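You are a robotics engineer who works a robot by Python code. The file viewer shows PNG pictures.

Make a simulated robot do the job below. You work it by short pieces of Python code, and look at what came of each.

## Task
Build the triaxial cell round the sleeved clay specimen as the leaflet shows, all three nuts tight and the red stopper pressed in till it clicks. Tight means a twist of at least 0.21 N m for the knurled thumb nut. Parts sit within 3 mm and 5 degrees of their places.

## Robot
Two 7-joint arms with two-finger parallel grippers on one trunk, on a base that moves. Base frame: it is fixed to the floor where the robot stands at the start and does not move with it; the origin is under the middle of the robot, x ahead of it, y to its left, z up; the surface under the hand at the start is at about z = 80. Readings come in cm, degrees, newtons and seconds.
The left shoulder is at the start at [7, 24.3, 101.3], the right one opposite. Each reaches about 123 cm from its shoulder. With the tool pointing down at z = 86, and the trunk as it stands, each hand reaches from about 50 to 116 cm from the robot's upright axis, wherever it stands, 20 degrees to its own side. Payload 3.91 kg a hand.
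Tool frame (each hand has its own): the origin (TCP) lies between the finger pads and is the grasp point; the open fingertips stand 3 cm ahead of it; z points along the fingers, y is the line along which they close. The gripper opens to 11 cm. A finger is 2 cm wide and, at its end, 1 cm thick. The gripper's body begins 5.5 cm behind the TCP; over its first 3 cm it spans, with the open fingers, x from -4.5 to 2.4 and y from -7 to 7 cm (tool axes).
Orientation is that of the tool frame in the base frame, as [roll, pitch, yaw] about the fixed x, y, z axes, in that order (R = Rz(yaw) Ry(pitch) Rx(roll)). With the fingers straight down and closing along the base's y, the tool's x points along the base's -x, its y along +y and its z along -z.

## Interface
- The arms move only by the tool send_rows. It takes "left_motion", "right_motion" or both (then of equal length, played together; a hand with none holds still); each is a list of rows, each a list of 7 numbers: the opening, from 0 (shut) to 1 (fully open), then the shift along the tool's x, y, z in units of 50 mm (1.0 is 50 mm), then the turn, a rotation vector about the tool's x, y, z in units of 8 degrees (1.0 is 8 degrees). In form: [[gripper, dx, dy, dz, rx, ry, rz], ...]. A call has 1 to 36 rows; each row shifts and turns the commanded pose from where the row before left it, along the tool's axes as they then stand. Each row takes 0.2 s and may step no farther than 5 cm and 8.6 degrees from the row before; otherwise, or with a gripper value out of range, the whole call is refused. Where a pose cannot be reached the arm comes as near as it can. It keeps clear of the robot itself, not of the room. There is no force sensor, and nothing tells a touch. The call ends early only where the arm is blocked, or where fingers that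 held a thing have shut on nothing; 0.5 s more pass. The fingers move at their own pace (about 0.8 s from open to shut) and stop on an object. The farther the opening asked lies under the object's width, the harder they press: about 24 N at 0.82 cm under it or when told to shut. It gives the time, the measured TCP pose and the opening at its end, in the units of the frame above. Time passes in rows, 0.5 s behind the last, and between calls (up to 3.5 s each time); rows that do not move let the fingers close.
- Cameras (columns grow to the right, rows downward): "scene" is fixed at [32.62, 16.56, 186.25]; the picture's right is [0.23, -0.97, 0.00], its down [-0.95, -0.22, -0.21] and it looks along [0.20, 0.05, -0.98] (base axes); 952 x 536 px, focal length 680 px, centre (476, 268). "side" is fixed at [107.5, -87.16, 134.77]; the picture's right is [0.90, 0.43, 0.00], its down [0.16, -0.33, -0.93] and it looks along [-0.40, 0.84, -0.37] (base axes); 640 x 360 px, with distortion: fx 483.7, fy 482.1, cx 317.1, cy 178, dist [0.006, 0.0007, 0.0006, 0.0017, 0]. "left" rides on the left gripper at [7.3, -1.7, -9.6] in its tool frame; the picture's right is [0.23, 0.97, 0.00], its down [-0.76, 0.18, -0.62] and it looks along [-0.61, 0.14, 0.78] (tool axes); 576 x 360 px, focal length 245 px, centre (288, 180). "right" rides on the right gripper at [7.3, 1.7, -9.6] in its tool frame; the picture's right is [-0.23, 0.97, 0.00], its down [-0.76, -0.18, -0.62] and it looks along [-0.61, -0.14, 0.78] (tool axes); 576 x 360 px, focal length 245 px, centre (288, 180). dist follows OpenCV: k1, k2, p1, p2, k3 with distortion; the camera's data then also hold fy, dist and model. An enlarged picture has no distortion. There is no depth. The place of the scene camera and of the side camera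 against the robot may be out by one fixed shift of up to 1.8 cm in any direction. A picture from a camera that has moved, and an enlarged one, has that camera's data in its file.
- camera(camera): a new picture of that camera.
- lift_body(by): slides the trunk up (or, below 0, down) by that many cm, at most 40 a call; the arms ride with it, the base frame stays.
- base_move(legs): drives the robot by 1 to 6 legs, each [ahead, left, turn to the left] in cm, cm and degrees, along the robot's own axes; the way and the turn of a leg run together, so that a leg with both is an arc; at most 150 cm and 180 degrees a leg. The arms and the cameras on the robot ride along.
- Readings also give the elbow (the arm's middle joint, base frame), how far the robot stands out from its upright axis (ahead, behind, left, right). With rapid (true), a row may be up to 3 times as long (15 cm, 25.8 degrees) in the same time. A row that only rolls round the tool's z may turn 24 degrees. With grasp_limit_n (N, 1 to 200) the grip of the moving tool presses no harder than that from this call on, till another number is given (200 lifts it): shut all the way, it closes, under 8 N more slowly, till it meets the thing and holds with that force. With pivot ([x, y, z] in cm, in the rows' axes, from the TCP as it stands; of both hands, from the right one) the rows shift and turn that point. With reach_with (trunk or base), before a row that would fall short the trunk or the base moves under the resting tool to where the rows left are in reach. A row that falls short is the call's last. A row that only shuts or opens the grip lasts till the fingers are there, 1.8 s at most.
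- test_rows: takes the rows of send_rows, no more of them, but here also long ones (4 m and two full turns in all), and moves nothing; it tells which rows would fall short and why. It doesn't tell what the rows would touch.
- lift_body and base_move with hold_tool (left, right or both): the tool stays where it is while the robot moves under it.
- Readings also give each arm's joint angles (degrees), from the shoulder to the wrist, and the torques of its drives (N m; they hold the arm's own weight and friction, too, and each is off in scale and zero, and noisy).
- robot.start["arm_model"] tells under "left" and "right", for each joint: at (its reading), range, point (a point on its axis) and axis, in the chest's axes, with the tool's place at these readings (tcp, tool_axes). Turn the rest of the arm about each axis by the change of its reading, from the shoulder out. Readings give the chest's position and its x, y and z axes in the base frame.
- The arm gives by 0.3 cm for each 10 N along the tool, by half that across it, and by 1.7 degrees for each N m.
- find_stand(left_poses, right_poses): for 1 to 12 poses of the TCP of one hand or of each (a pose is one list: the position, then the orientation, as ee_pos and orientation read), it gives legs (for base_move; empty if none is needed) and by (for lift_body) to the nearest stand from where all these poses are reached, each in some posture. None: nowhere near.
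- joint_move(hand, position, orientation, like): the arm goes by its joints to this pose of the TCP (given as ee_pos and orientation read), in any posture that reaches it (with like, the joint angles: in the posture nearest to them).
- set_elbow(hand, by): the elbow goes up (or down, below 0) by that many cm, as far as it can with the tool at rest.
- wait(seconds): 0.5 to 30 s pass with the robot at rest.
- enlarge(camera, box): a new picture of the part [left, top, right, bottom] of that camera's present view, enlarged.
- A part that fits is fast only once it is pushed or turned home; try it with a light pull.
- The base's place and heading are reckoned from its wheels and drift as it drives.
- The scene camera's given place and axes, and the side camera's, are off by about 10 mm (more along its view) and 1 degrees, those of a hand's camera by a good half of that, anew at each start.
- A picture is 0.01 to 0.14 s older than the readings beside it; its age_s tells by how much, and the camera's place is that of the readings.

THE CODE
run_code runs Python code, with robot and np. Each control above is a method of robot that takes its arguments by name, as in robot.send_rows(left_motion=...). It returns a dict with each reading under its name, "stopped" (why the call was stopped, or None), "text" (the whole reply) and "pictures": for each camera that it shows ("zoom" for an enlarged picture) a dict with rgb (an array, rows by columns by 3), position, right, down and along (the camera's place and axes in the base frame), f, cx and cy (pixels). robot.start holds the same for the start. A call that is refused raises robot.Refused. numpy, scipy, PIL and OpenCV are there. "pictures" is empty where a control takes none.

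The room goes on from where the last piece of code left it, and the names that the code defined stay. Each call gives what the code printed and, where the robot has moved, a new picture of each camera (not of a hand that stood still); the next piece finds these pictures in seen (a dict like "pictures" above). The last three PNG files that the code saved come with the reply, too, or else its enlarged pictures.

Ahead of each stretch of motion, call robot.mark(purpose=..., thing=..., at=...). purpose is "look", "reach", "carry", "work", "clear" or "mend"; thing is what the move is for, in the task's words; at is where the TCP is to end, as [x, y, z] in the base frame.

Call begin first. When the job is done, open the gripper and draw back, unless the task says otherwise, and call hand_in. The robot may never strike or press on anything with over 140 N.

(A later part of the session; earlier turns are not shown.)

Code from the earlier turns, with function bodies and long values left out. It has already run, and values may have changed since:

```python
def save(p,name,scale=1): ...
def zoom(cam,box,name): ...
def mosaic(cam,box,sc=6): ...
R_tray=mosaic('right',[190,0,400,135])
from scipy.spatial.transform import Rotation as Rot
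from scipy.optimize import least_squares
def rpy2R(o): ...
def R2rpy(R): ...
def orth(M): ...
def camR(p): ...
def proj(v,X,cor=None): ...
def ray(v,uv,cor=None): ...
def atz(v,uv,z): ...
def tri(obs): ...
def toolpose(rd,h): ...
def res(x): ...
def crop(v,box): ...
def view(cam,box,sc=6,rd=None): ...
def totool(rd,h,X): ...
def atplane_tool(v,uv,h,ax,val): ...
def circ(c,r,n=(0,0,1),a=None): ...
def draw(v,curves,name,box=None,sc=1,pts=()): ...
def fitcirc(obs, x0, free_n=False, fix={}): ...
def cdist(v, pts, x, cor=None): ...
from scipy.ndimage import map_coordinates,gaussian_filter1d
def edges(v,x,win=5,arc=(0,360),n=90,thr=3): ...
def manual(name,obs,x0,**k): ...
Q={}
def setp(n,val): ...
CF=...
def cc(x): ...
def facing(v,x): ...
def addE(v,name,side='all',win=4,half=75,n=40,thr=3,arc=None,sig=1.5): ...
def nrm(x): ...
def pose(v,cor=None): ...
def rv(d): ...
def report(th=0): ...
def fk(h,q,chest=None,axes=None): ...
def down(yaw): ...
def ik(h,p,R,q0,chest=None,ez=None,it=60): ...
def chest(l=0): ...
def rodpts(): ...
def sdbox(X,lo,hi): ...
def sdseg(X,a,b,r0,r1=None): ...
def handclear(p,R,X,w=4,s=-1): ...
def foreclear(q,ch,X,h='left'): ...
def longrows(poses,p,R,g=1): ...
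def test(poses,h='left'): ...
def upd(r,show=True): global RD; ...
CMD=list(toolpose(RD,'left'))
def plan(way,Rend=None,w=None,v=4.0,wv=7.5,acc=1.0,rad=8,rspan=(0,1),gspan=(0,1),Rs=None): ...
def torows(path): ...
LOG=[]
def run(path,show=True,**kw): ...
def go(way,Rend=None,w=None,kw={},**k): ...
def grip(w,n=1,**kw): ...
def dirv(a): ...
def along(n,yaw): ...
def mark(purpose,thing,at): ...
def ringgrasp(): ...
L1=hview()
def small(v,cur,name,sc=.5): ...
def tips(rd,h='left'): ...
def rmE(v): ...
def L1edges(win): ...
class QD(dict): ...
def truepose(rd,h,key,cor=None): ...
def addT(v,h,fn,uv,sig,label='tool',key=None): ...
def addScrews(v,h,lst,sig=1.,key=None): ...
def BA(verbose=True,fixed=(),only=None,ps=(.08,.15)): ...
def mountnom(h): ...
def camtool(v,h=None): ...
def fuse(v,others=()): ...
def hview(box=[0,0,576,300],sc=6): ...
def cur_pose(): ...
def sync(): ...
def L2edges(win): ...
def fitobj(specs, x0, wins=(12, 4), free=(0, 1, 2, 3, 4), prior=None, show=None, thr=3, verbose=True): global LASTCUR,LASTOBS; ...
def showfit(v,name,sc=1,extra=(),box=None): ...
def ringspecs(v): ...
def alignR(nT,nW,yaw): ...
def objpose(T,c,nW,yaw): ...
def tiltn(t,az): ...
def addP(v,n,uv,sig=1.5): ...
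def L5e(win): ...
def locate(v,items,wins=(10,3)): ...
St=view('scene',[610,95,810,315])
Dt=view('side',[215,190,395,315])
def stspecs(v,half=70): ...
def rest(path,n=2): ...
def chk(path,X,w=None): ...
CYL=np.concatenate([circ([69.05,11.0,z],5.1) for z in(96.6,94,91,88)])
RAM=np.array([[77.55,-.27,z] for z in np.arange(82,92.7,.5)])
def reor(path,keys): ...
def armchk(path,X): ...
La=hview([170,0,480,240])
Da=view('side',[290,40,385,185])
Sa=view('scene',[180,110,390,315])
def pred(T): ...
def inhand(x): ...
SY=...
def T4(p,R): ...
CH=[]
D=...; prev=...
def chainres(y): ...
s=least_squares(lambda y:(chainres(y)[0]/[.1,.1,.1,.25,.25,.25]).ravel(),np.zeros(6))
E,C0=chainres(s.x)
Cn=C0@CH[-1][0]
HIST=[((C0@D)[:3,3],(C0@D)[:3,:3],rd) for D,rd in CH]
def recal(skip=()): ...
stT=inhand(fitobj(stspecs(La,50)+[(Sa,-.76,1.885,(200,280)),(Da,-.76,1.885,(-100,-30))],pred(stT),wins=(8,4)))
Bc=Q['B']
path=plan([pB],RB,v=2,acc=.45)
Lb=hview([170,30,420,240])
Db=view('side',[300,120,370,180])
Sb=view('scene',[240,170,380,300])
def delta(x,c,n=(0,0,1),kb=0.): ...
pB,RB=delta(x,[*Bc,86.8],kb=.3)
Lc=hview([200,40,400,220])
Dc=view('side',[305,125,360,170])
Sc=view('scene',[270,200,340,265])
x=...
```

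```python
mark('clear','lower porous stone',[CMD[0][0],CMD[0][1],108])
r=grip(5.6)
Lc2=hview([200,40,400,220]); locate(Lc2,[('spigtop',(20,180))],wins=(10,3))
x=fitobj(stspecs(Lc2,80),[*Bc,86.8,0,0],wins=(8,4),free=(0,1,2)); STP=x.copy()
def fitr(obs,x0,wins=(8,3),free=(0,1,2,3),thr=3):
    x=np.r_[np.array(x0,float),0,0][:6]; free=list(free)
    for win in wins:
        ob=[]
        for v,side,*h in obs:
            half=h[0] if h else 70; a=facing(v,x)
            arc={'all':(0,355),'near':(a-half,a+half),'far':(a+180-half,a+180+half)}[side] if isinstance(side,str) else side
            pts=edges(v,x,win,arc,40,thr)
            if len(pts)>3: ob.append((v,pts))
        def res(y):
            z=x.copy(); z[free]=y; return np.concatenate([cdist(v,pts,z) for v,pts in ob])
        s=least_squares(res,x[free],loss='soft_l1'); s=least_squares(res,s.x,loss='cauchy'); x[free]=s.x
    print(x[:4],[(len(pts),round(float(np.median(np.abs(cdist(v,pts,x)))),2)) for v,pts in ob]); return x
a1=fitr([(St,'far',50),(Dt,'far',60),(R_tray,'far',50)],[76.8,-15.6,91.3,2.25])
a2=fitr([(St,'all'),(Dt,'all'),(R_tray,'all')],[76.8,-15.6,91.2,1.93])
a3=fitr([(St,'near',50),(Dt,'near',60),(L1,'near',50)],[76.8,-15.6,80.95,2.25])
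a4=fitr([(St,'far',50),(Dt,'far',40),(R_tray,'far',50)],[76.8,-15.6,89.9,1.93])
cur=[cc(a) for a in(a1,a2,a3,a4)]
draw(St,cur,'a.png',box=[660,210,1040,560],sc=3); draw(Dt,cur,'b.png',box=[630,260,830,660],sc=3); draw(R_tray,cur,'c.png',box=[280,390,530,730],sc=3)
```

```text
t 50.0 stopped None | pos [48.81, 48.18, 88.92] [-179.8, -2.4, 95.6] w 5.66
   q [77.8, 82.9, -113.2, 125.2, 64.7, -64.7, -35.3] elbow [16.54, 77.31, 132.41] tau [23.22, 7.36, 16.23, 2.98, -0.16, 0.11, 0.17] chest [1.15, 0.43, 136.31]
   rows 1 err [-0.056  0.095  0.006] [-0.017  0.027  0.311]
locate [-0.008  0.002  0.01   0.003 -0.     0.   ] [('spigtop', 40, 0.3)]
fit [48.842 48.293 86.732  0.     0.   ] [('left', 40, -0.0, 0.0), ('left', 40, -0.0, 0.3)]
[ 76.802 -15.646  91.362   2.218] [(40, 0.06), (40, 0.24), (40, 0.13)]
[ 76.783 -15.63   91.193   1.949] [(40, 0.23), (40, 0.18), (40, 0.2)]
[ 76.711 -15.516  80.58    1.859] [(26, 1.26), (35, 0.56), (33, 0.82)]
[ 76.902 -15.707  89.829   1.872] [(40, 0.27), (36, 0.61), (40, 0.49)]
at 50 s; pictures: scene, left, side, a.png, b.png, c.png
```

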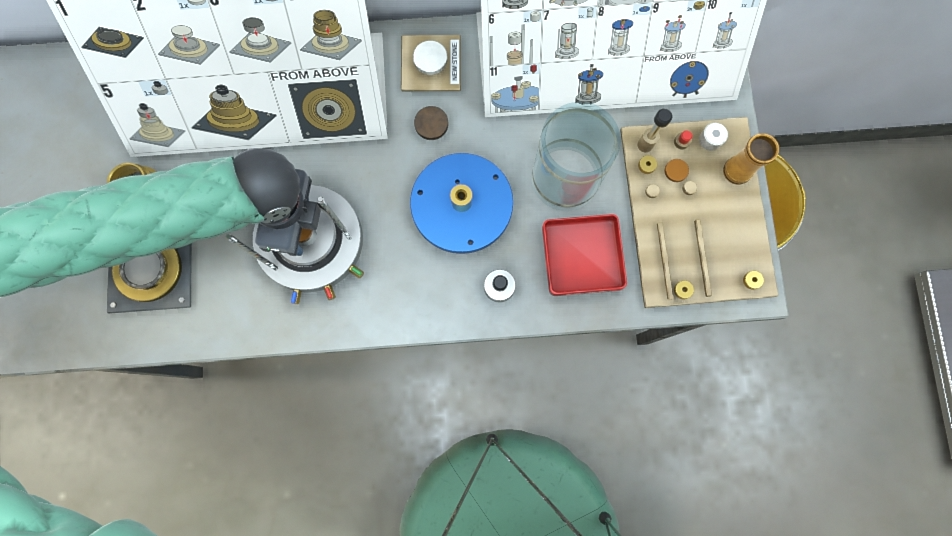

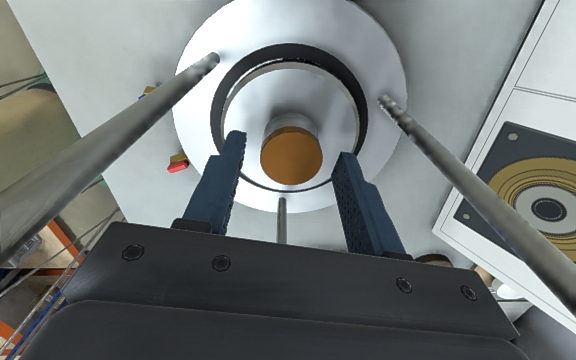

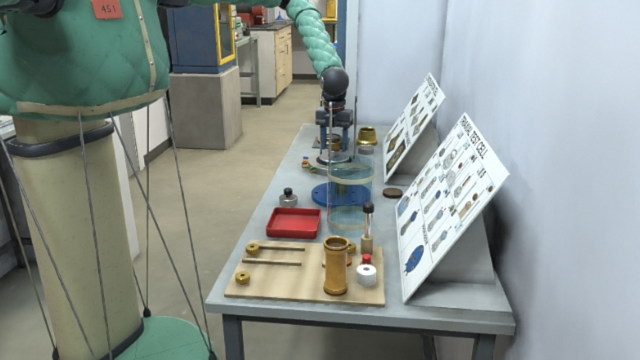

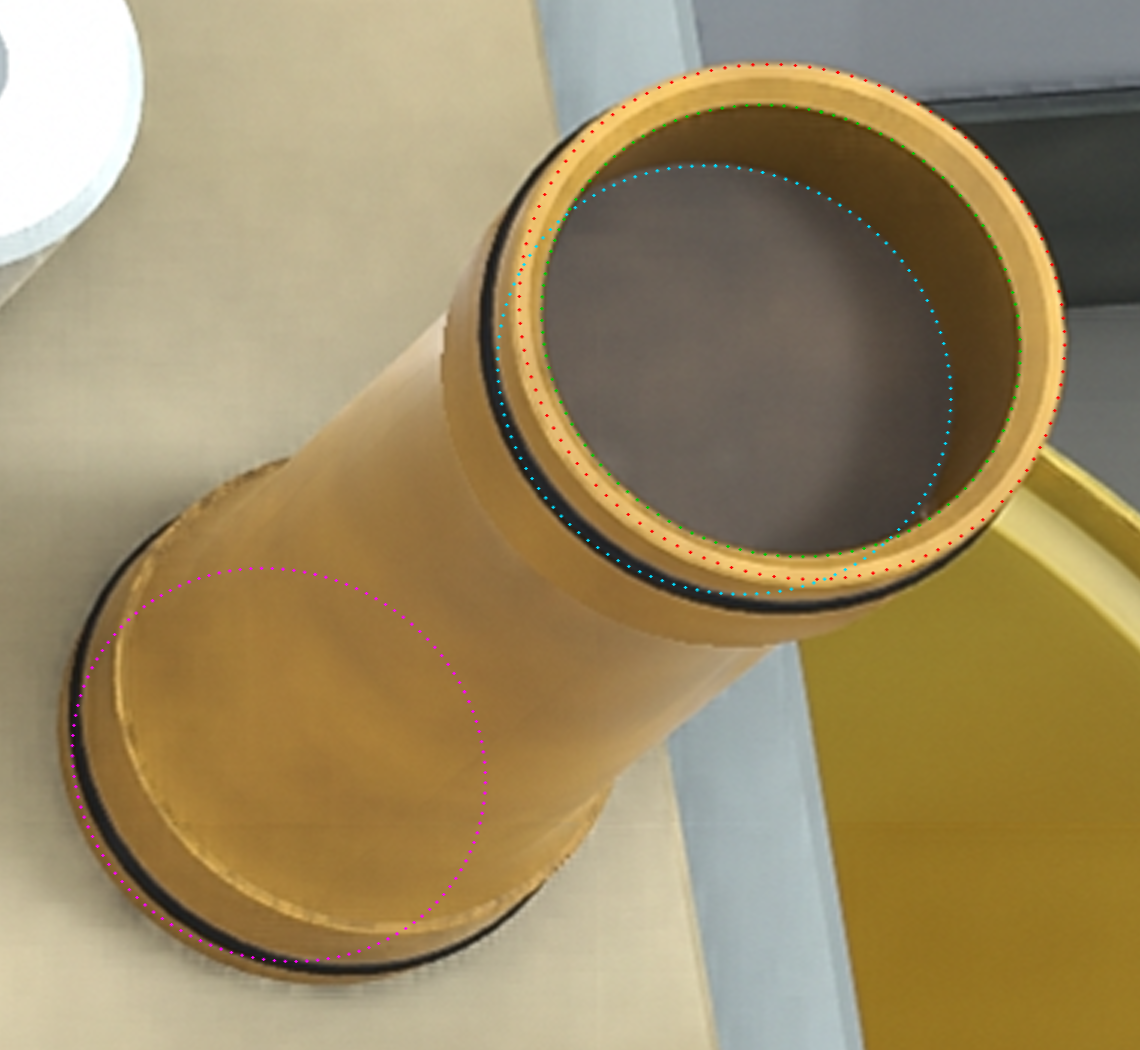

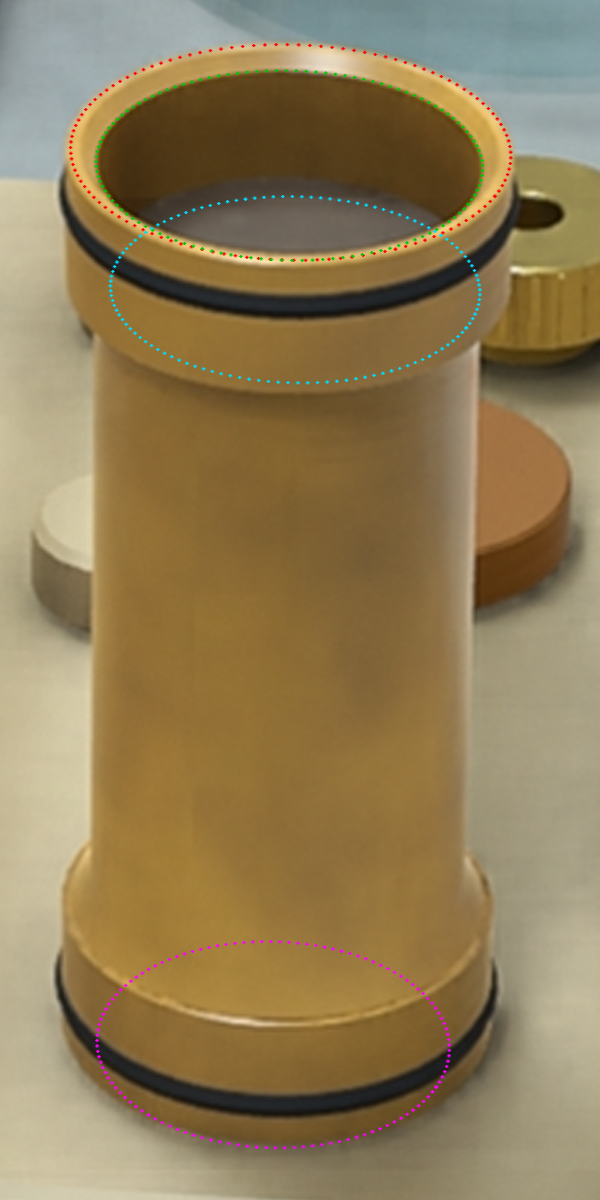

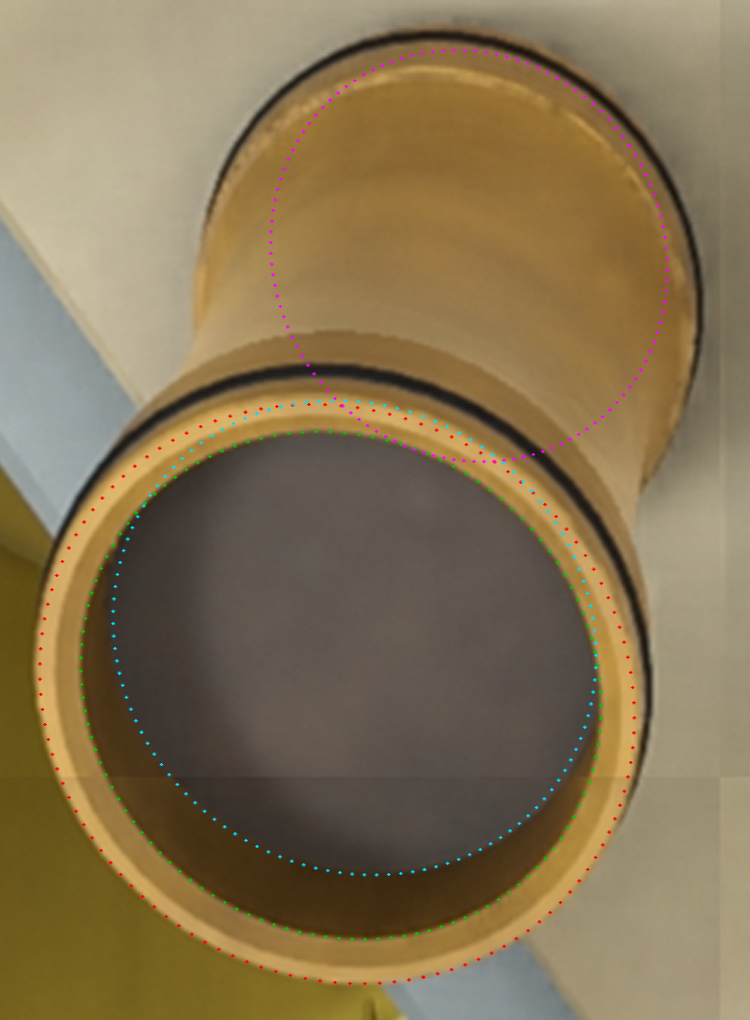

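```python
SP=np.array([76.785,-15.63,91.34,0,0])
Rg=down(95.3); pg=SP[:3]+[0,0,1.0]-Rg[:,0]*.15
path=plan([(CMD[0][0],CMD[0][1],110),(62,22,109),(pg[0],pg[1],104),pg],Rg,6.4,rad=[4,12,7],acc=.6,v=3.8,gspan=(.35,1))
path=reor(path,[(14,CMD[1]),(40,Rg)])
print(len(path),chk(path,rodpts()),chk(path,CYL),chk(path,RAM),armchk(path,CYL))
assert chk(path,rodpts())[0]>1 and chk(path,CYL)[0]>1
mark('reach','sleeved clay specimen',pg)
r=run(rest(path,2))
Ld=hview([130,20,480,250]); Dd=view('side',[300,185,380,305])
print(cur_pose()[0]-CMD[0])
x=fitobj([(Ld,-.15,1.95,'far',80)],SP,wins=(20,8,4),free=(0,1)); inhand(x)
draw(Ld,[circ(SP[:3]+[0,0,h],r) for h,r in((-.15,1.95),(0,2.22),(-9,2.27),(-10.4,2.27))]+[cc(CF[n](Q)) for n in('capd','nutA')],'a.png',box=[500,200,1500,1380]); save(Dd,'b.png',1.5)
```

```text
33 (1.15, 'box') (6.86, 'fing') (9.95, 'fing') (np.float64(14.5), array([  79.,    9., -102.,   82.,   81.,  -75.,   -9.]))
t 57.7 stopped None | pos [77.03, -15.79, 92.47] [-180.0, -0.2, 95.6] w 6.47
   q [78.7, 10.0, -101.0, 82.7, 79.7, -75.9, -9.4] elbow [59.7, 29.66, 124.96] tau [55.24, -4.15, 20.19, 0.48, 0.1, 0.1, 0.18] chest [1.56, -0.3, 136.27]
   rows 35 err [ 0.231 -0.011  0.13 ] [0.199 0.019 0.3  ]
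[ 0.265 -0.024  0.137]
fit [ 76.847 -15.746  91.34    0.      0.   ] [('left', 40, 0.0, 0.3)]
in hand (array([ 0.075, -0.21 ,  1.138]), array([ 0.003, -0.   , -1.   ]))
at 58 s; pictures: scene, right, left, side, a.png, b.png
```

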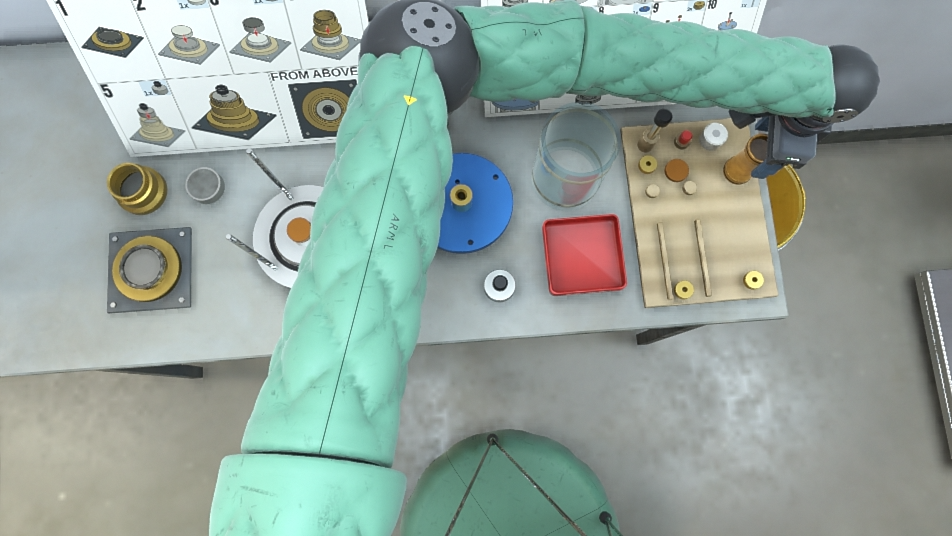

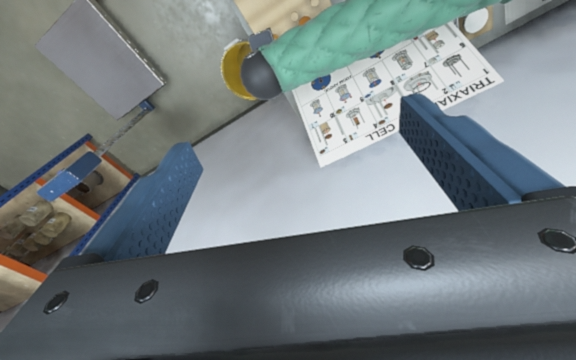

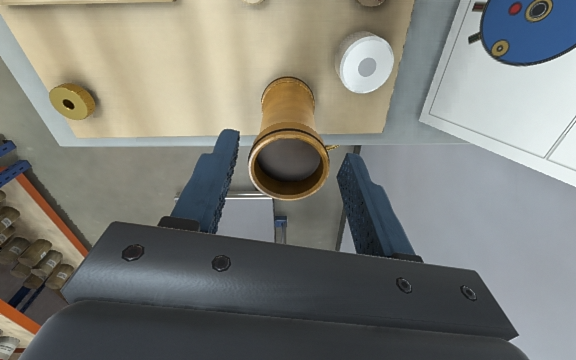

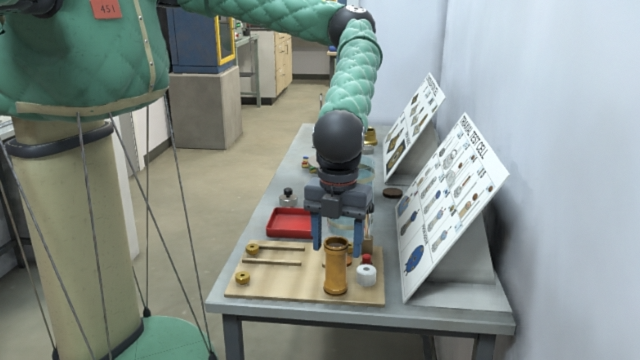

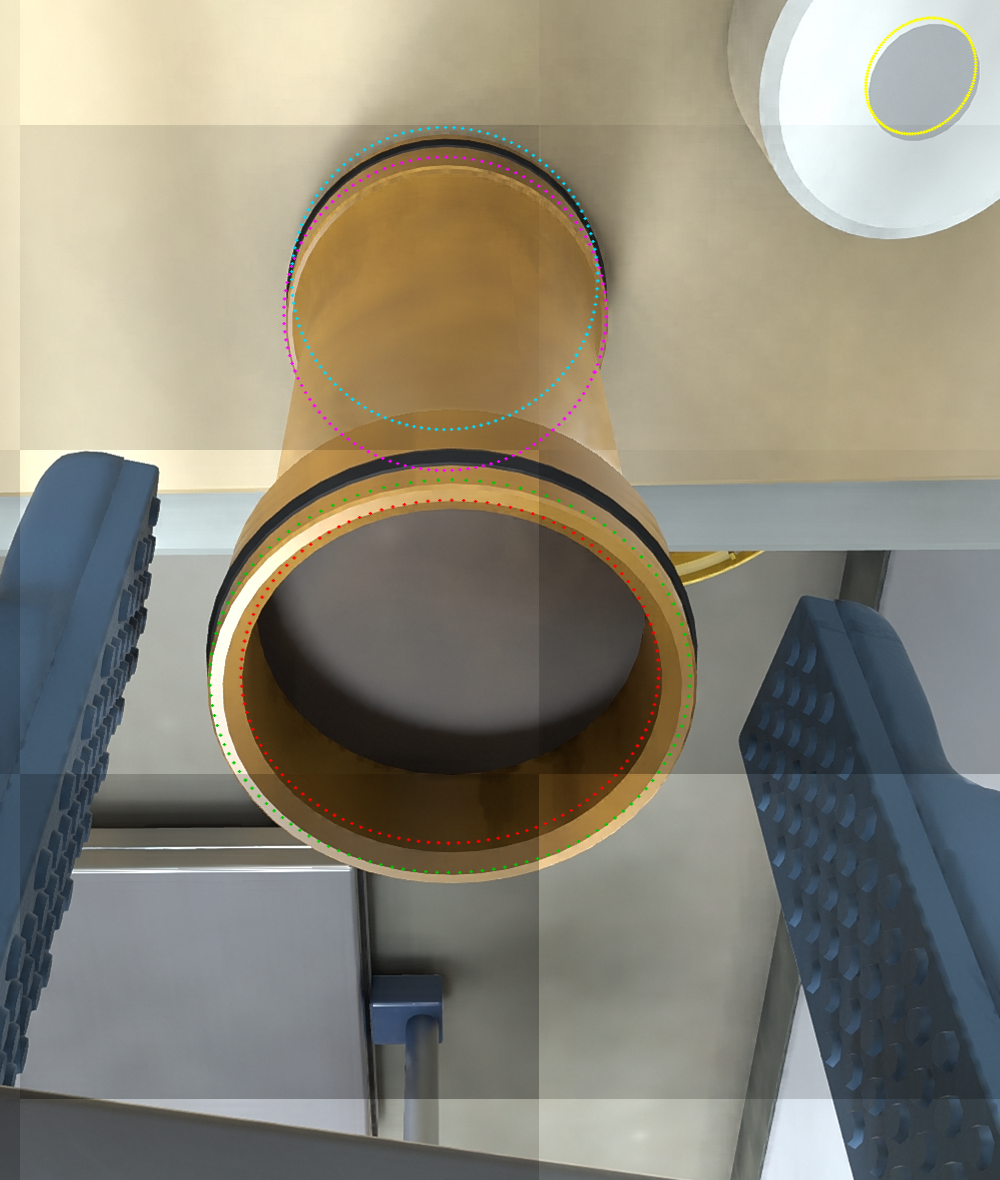

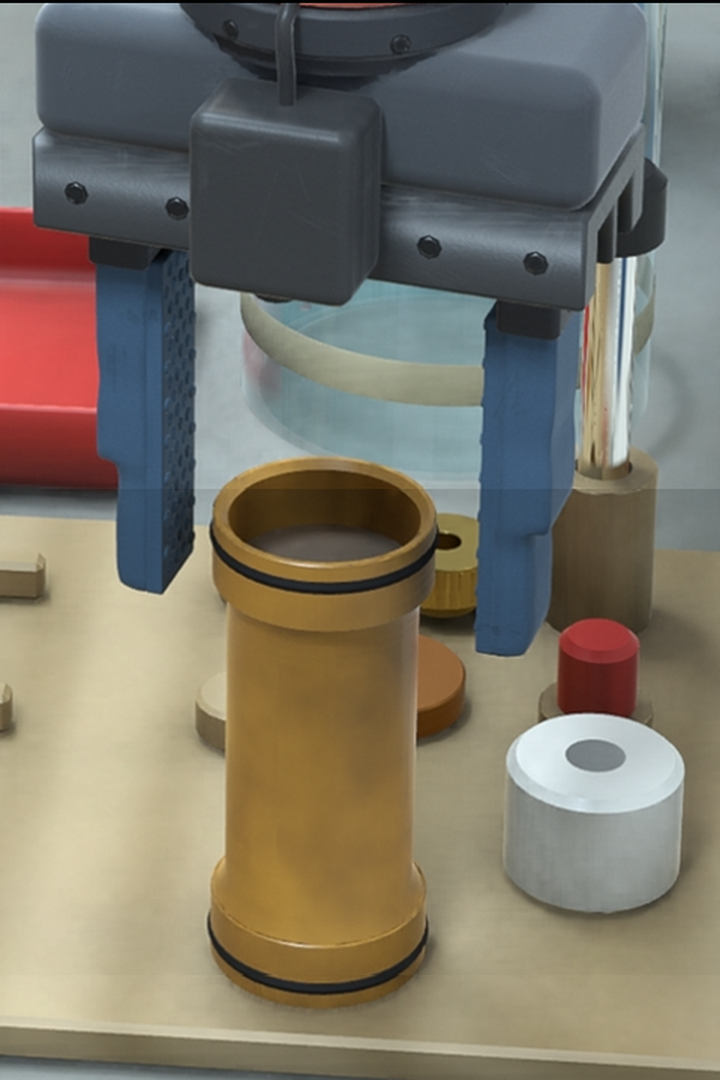

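```python
def edges(v,x,win=5,arc=(0,360),n=90,thr=3,pol=0):
    a=np.radians(np.linspace(arc[0],arc[1],n)); x=np.array(list(x)+[0,0][:6-len(x)],float)
    N=(x[4],x[5],1)
    uv=proj(v,circ(x[:3],x[3],N,a)); t=proj(v,circ(x[:3],x[3],N,a+1e-3))-uv
    t/=np.linalg.norm(t,axis=1)[:,None]; nn=np.c_[t[:,1],-t[:,0]]
    nn*=np.sign(((uv-proj(v,x[:3]))*nn).sum(1))[:,None]
    s=np.arange(-win-2,win+2.01,.25); out=[]; im=v['rgb']; Hh,W=im.shape[:2]
    for p,m,tt in zip(uv,nn,t):
        if not(win+8<p[0]<W-win-8 and win+8<p[1]<Hh-win-8): continue
        x0,y0=int(p[0])-win-6,int(p[1])-win-6; sub=im[y0:y0+2*win+14,x0:x0+2*win+14].astype(float)
        q=p+s[:,None,None]*m+np.array([-1.5,0,1.5])[None,:,None]*tt-[x0,y0]
        pr=np.stack([map_coordinates(sub[...,c],[q[...,1],q[...,0]],order=1).mean(1) for c in range(3)],1)
        G=gaussian_filter1d(pr,3,axis=0,order=1)*4
        if np.ndim(pol): g=G@np.array(pol,float)
        else: g=np.linalg.norm(G,axis=1) if pol==0 else pol*G.sum(1)/1.7
        g2=g[8:-8]; i=np.argmax(g2)
        if g2[i]>thr and 0<i<len(g2)-1: out.append(p+m*s[i+8])
    return np.array(out).reshape(-1,2)
def fitobj(specs,x0,wins=(12,4),free=(0,1,2,3,4),prior=None,thr=3,verbose=True):
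    # specs: (view, h, r, side|arc, half, pol, sigma)
    x=np.array(x0,float); free=list(free)
    def cx(x,h,r): return np.r_[x[:3]+h*nrm(x[3:]),r,x[3:5]]
    for win in wins:
        obs=[]
        for sp in specs:
            v,h,r,side,half,pol,sig=tuple(sp)+(70,0,1.)[len(sp)-4:]
            c=cx(x,h,r); a=facing(v,c)
            arc={'all':(0,355),'near':(a-half,a+half),'far':(a+180-half,a+180+half)}[side] if isinstance(side,str) else side
            w_=win if v['cam']=='left' else max(3,int(win*.4))
            pts=edges(v,c,w_,arc,40,thr,pol)
            if len(pts)>3: obs.append((v,pts,h,r,sig))
        def res(y):
            z=x.copy(); z[free]=y
            r_=[cdist(v,pts,cx(z,h,r))/sig for v,pts,h,r,sig in obs]
            if prior is not None: r_.append((z-np.array(x0))/np.array(prior))
            return np.concatenate(r_)
        s=least_squares(res,x[free],loss='soft_l1',f_scale=1.); s=least_squares(res,s.x,loss='cauchy',f_scale=1.5); x[free]=s.x
    if verbose: print('fit',x,[(v['cam'],len(pts),round(float(np.median(cdist(v,pts,cx(x,h,r)))),1),round(float(np.median(np.abs(cdist(v,pts,cx(x,h,r))))),1)) for v,pts,h,r,sig in obs])
    global LASTOBS,LASTCUR
    LASTOBS=obs; LASTCUR=[cc(cx(x,h,r)) for h,r in sorted(set((sp[1],sp[2]) for sp in specs))]
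    return x
setp('spec',[76.785,-15.63,91.19]); setp('specr',[1.95]); CF['bore']=lambda q:np.r_[q['spec'],q['specr'],0,0]
for v in(St,R_tray): addE(v,'bore',win=3)
addE(Dt,'bore','far',win=3)
addScrews(Dd,'left',[(-1,-2,(76/1.5,192/1.5)),(-1,-1,(177/1.5,208/1.5)),(-1,1,(428.5/1.5,246/1.5)),(-1,2,(535.5/1.5,262.5/1.5))],1.,Ld['key'])
locate(Ld,[('bore',(0,355)),('capd',(0,355))],wins=(12,3))
BA(['spec','specr','cap','B'],ps=(.05,.1))
SP=np.r_[Q['spec']+[0,0,.15],0,0]
for v in(Ld,Dd,St):
    print(v['cam'],'bottom O-ring upper edge',fitobj([(v,0,2.28,'near',65,-1)],SP+[0,0,-9.85,0,0],wins=(10,4),free=(2,))[2]-SP[2])
    print(v['cam'],'top O-ring upper edge',fitobj([(v,0,2.28,'near',65,-1)],SP+[0,0,-.4,0,0],wins=(10,4),free=(2,))[2]-SP[2])
    print(v['cam'],'bottom',fitobj([(v,0,2.26,'near',50,(-1,0,1))],SP+[0,0,-10.4,0,0],wins=(4,3),free=(2,),thr=1)[2]-SP[2])
    print(v['cam'],'floor',fitobj([(v,0,1.95,'far',40,(1,0,-1))],SP+[0,0,-1.4,0,0],wins=(14,4),free=(2,),thr=1)[2]-SP[2])
T=inhand(SP)
p1=CMD[0]+CMD[1][:,1]*T[0][1]
r=run([(p1,CMD[1],5.4/11),(p1,CMD[1],5.4/11),(p1,CMD[1],0)],grasp_limit_n=10)
Le=hview([210,50,370,220]); De=view('side',[300,185,380,305]); save(Le,'a.png'); save(De,'b.png',1.3)
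```

```text
locate [-0.03   0.03  -0.094  0.048  0.049  0.029] [('bore', 32, 0.1), ('capd', 40, 0.4)]
BA 4.5 s cost 127.50239280954688
scene [-0.125  1.839 -0.103 -0.753 -0.233 -1.336]
side [-0.668  0.187  0.547  0.031  0.298  0.141]
left [-0.255 -0.368 -0.747  0.211  0.151  0.366]
right [-0.288  0.402  1.282  0.191  0.213 -0.256]
v1 [ 0.007 -0.056  0.07   0.039  0.031 -0.058]
v0 [-0.043  0.034 -0.014  0.034 -0.047  0.01 ]
r0 [-0.018 -0.021  0.054 -0.007  0.003  0.057]
v2 [ 0.017  0.058 -0.037  0.024 -0.011 -0.023]
v5 [ 0.002 -0.024  0.022 -0.02  -0.013 -0.001]
v6 [-0.014 -0.068 -0.01   0.01  -0.029 -0.012]
v8 [ 0.034  0.025  0.017 -0.008  0.045  0.02 ]
v11 [ 0.006  0.018  0.009 -0.035 -0.011 -0.023]
v12 [-0.003  0.007 -0.021 -0.003  0.002  0.   ]
v13 [ 0.054 -0.008 -0.034 -0.008 -0.012 -0.   ]
v14 [-0.013 -0.     0.018  0.004  0.002  0.   ]
v15 [-0.021  0.022 -0.069  0.027  0.036  0.021]
B [48.825 48.263]
spec [ 76.794 -15.639  91.213]
specr [1.951]
cap [ 81.016 -10.468  83.798]
fit [ 76.794 -15.639  81.701   0.      0.   ] [('left', 40, -0.1, 0.3)]
left bottom O-ring upper edge -9.662211900968558
fit [ 76.794 -15.639  91.065   0.      0.   ] [('left', 40, -0.1, 0.5)]
left top O-ring upper edge -0.2985814276128309
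fit [ 76.794 -15.639  81.001   0.      0.   ] [('left', 36, -0.0, 0.3)]
left bottom -10.36193363937548
fit [ 76.794 -15.639  89.952   0.      0.   ] [('left', 40, -0.0, 0.2)]
left floor -1.4116427345172866
fit [ 76.794 -15.639  81.632   0.      0.   ] [('side', 40, -0.2, 0.5)]
side bottom O-ring upper edge -9.731625639602171
fit [ 76.794 -15.639  91.02    0.      0.   ] [('side', 40, -0.0, 0.0)]
side top O-ring upper edge -0.3429359304841313
fit [ 76.794 -15.639  81.005   0.      0.   ] [('side', 40, 0.0, 0.0)]
side bottom -10.357877142476482
fit [ 76.794 -15.639  89.965   0.      0.   ] [('side', 40, -0.0, 0.0)]
side floor -1.3987166130757203
fit [ 76.794 -15.639  81.631   0.      0.   ] [('scene', 40, 0.0, 0.0)]
scene bottom O-ring upper edge -9.73269452514944
fit [ 76.794 -15.639  91.036   0.      0.   ] [('scene', 40, -0.0, 0.0)]
scene top O-ring upper edge -0.32688679917589525
fit [ 76.794 -15.639  81.017   0.      0.   ] [('scene', 40, 0.0, 0.0)]
scene bottom -10.346706464416073
fit [ 76.794 -15.639  89.96    0.      0.   ] [('scene', 40, 0.0, 0.0)]
scene floor -1.4032691419693748
in hand (array([ 0.162, -0.232,  1.046]), array([ 0.004, -0.001, -1.   ]))
t 59.5 stopped None | pos [76.71, -15.72, 92.4] [179.7, -0.3, 95.4] w 4.44
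   q [78.7, 10.2, -101.1, 83.3, 79.4, -75.8, -8.9] elbow [59.74, 30.39, 124.85] tau [53.41, -2.03, 18.98, -0.53, 0.09, 0.09, 0.08] chest [1.53, -0.29, 136.28]
   rows 3 err [0.142 0.081 0.06 ] [ 0.327 -0.271  0.099]
at 59 s; pictures: scene, left, side, a.png, b.png
```

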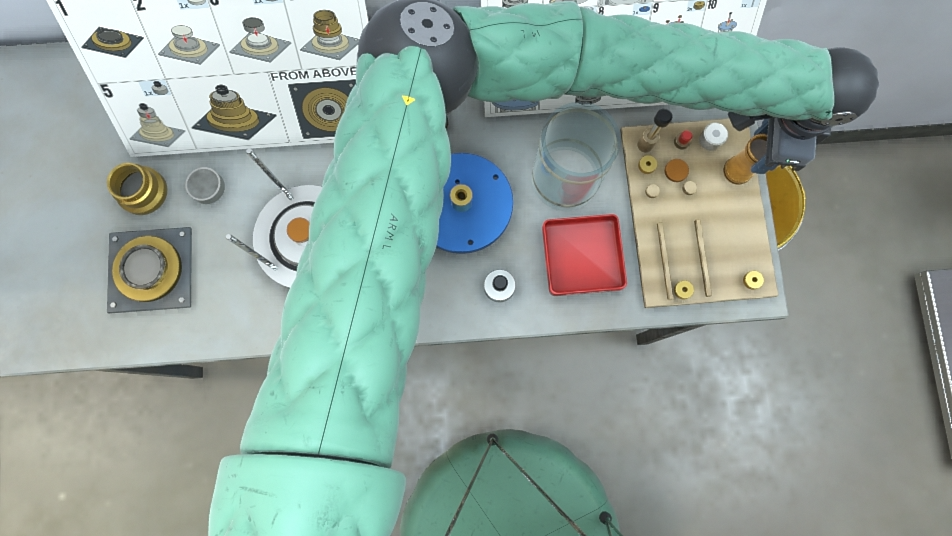

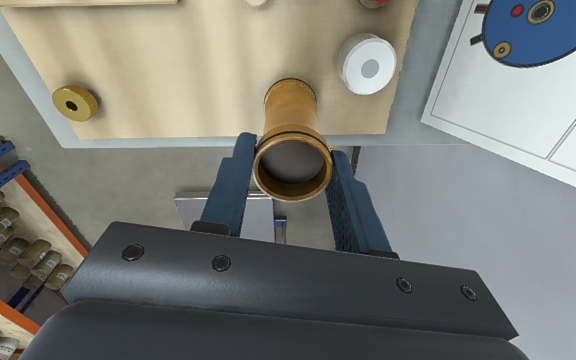

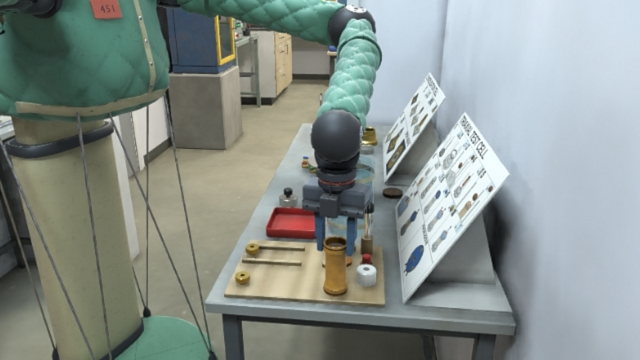

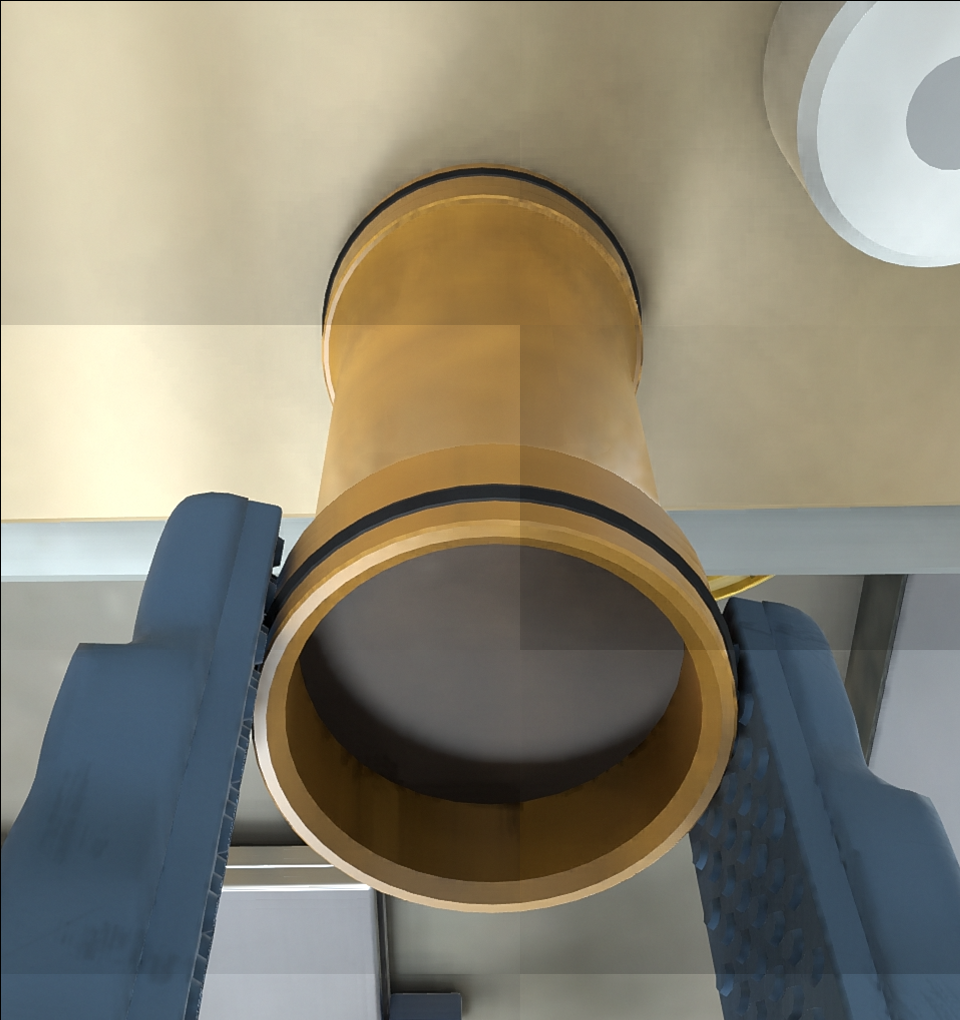

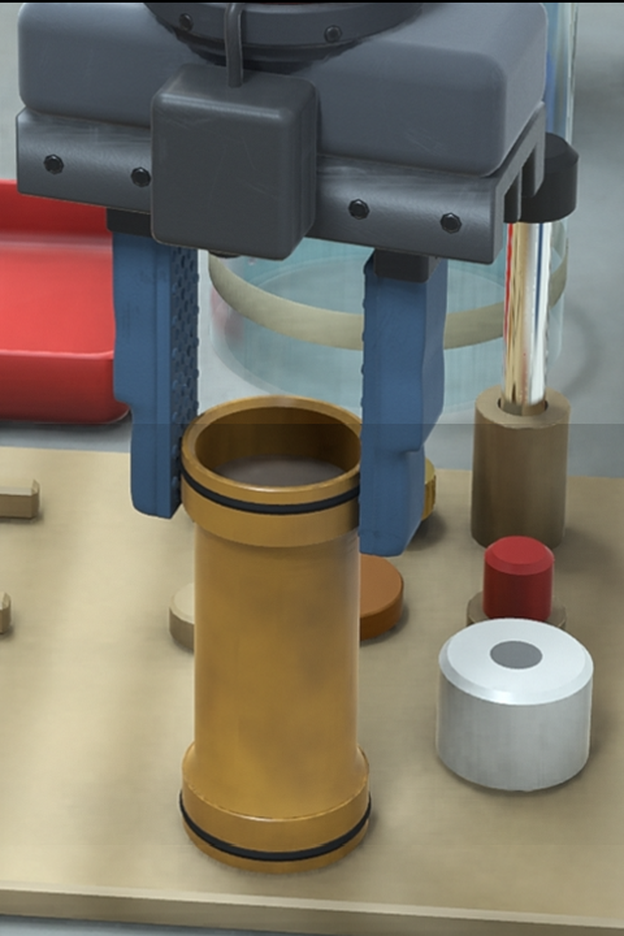

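```python
def spspecs(v):
    if v['cam']=='left': return [(v,-.15,1.95,'all',0,1),(v,-1.41,1.95,'far',40,(1,0,-1)),(v,-9.66,2.28,'near',65,-1)]
    return [(v,-9.73,2.28,'near',50,-1),(v,-.335,2.28,'near',40,-1)]
spT=inhand(fitobj(spspecs(Le),SP,wins=(14,6,3),thr=1.5))
def objchk(path,T,length,rad,X):
    return round(min(sdseg(X,p+R@T[0],p+R@(T[0]-T[1]*length),rad).min() for p,R,g in path)-.4,2)
Bc=Q['B']; pB,RB=objpose(spT,[*Bc,86.8+10.4+.7],[0,0,1],95.3)
path=plan([CMD[0]+[0,0,19],(70,15,112.5),(62,43.5,111),(pB[0],pB[1],111),pB],RB,rad=[12,12,6,5],acc=.55,v=3.6,rspan=(.1,.8))
print(len(path),chk(path,rodpts(),4.5),objchk(path,spT,10,2.3,rodpts()),objchk(path,spT,9,2.3,CYL),objchk(path,spT,10,2.3,RAM))
assert chk(path,rodpts(),4.5)[0]>1 and objchk(path,spT,10,2.3,rodpts())>1.5 and objchk(path,spT,9,2.3,CYL)>1.5
mark('carry','sleeved clay specimen',pB-[0,0,2.1])
r=run(rest(path,min(2,max(0,36-len(path)))))
Lf=hview([170,0,480,240]); Df=view('side',[300,75,370,180]); Sf=view('scene',[240,170,380,300])
locate(Lf,[('spigtop',(0,200))],wins=(10,3)); print(cur_pose()[0]-CMD[0])
x=fitobj(spspecs(Lf),pred(spT),wins=(14,6,3),thr=1.5); inhand(x); print('bottom',x[:3]-10.4*nrm(x[3:]))
x=fitobj(spspecs(Lf)+spspecs(Df)+spspecs(Sf),x,wins=(6,3),thr=1.5); inhand(x); print('bottom',x[:3]-10.4*nrm(x[3:]),Bc)
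showfit(Lf,'a.png',.6,[cc(CF[n](Q)) for n in('spigtop',)]); showfit(Df,'b.png',2); showfit(Sf,'c.png',1.3)
```

```text
fit [ 76.77  -15.534  91.577  -0.01    0.007] [('left', 30, 0.0, 0.4), ('left', 40, -0.0, 0.2), ('left', 40, 0.1, 0.5)]
in hand (array([ 0.201, -0.04 ,  0.921]), array([ 0.012, -0.005, -1.   ]))
35 (1.64, 'body') 3.1 2.94 6.82
t 67.6 stopped None | pos [48.84, 48.09, 99.01] [-179.7, -0.6, 95.4] w 4.44
   q [76.0, 88.4, -99.8, 130.4, 73.1, -72.9, -39.9] elbow [11.79, 78.25, 134.5] tau [21.06, 8.18, 18.06, 2.34, 0.07, -0.07, 0.11] chest [1.02, 0.36, 136.37]
   rows 36 err [-0.048  0.033  0.191] [-0.071  0.005  0.102]
locate [ 0.021  0.033 -0.095  0.028 -0.014 -0.   ] [('spigtop', 40, 0.3)]
[-0.052  0.035  0.128]
fit [48.819 48.177 97.91   0.003 -0.01 ] [('left', 40, 0.0, 0.0), ('left', 40, 0.0, 0.2), ('left', 40, 0.0, 0.3)]
in hand (array([ 0.075, -0.006,  1.038]), array([ 0.001, -0.002, -1.   ]))
bottom [48.79 48.28 87.51]
fit [48.831 48.157 97.879  0.004 -0.011] [('left', 40, 0.5, 0.5), ('left', 40, 0.3, 0.3), ('left', 40, 0.2, 0.5), ('side', 35, 1.0, 1.0), ('side', 35, 0.7, 0.7), ('scene', 40, 0.0, 0.2), ('scene', 37, -0.2, 0.2)]
in hand (array([0.053, 0.005, 1.068]), array([ 0.   , -0.001, -1.   ]))
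bottom [48.792 48.27  87.48 ] [48.825 48.263]
at 68 s; pictures: scene, right, left, side, a.png, b.png, c.png
```

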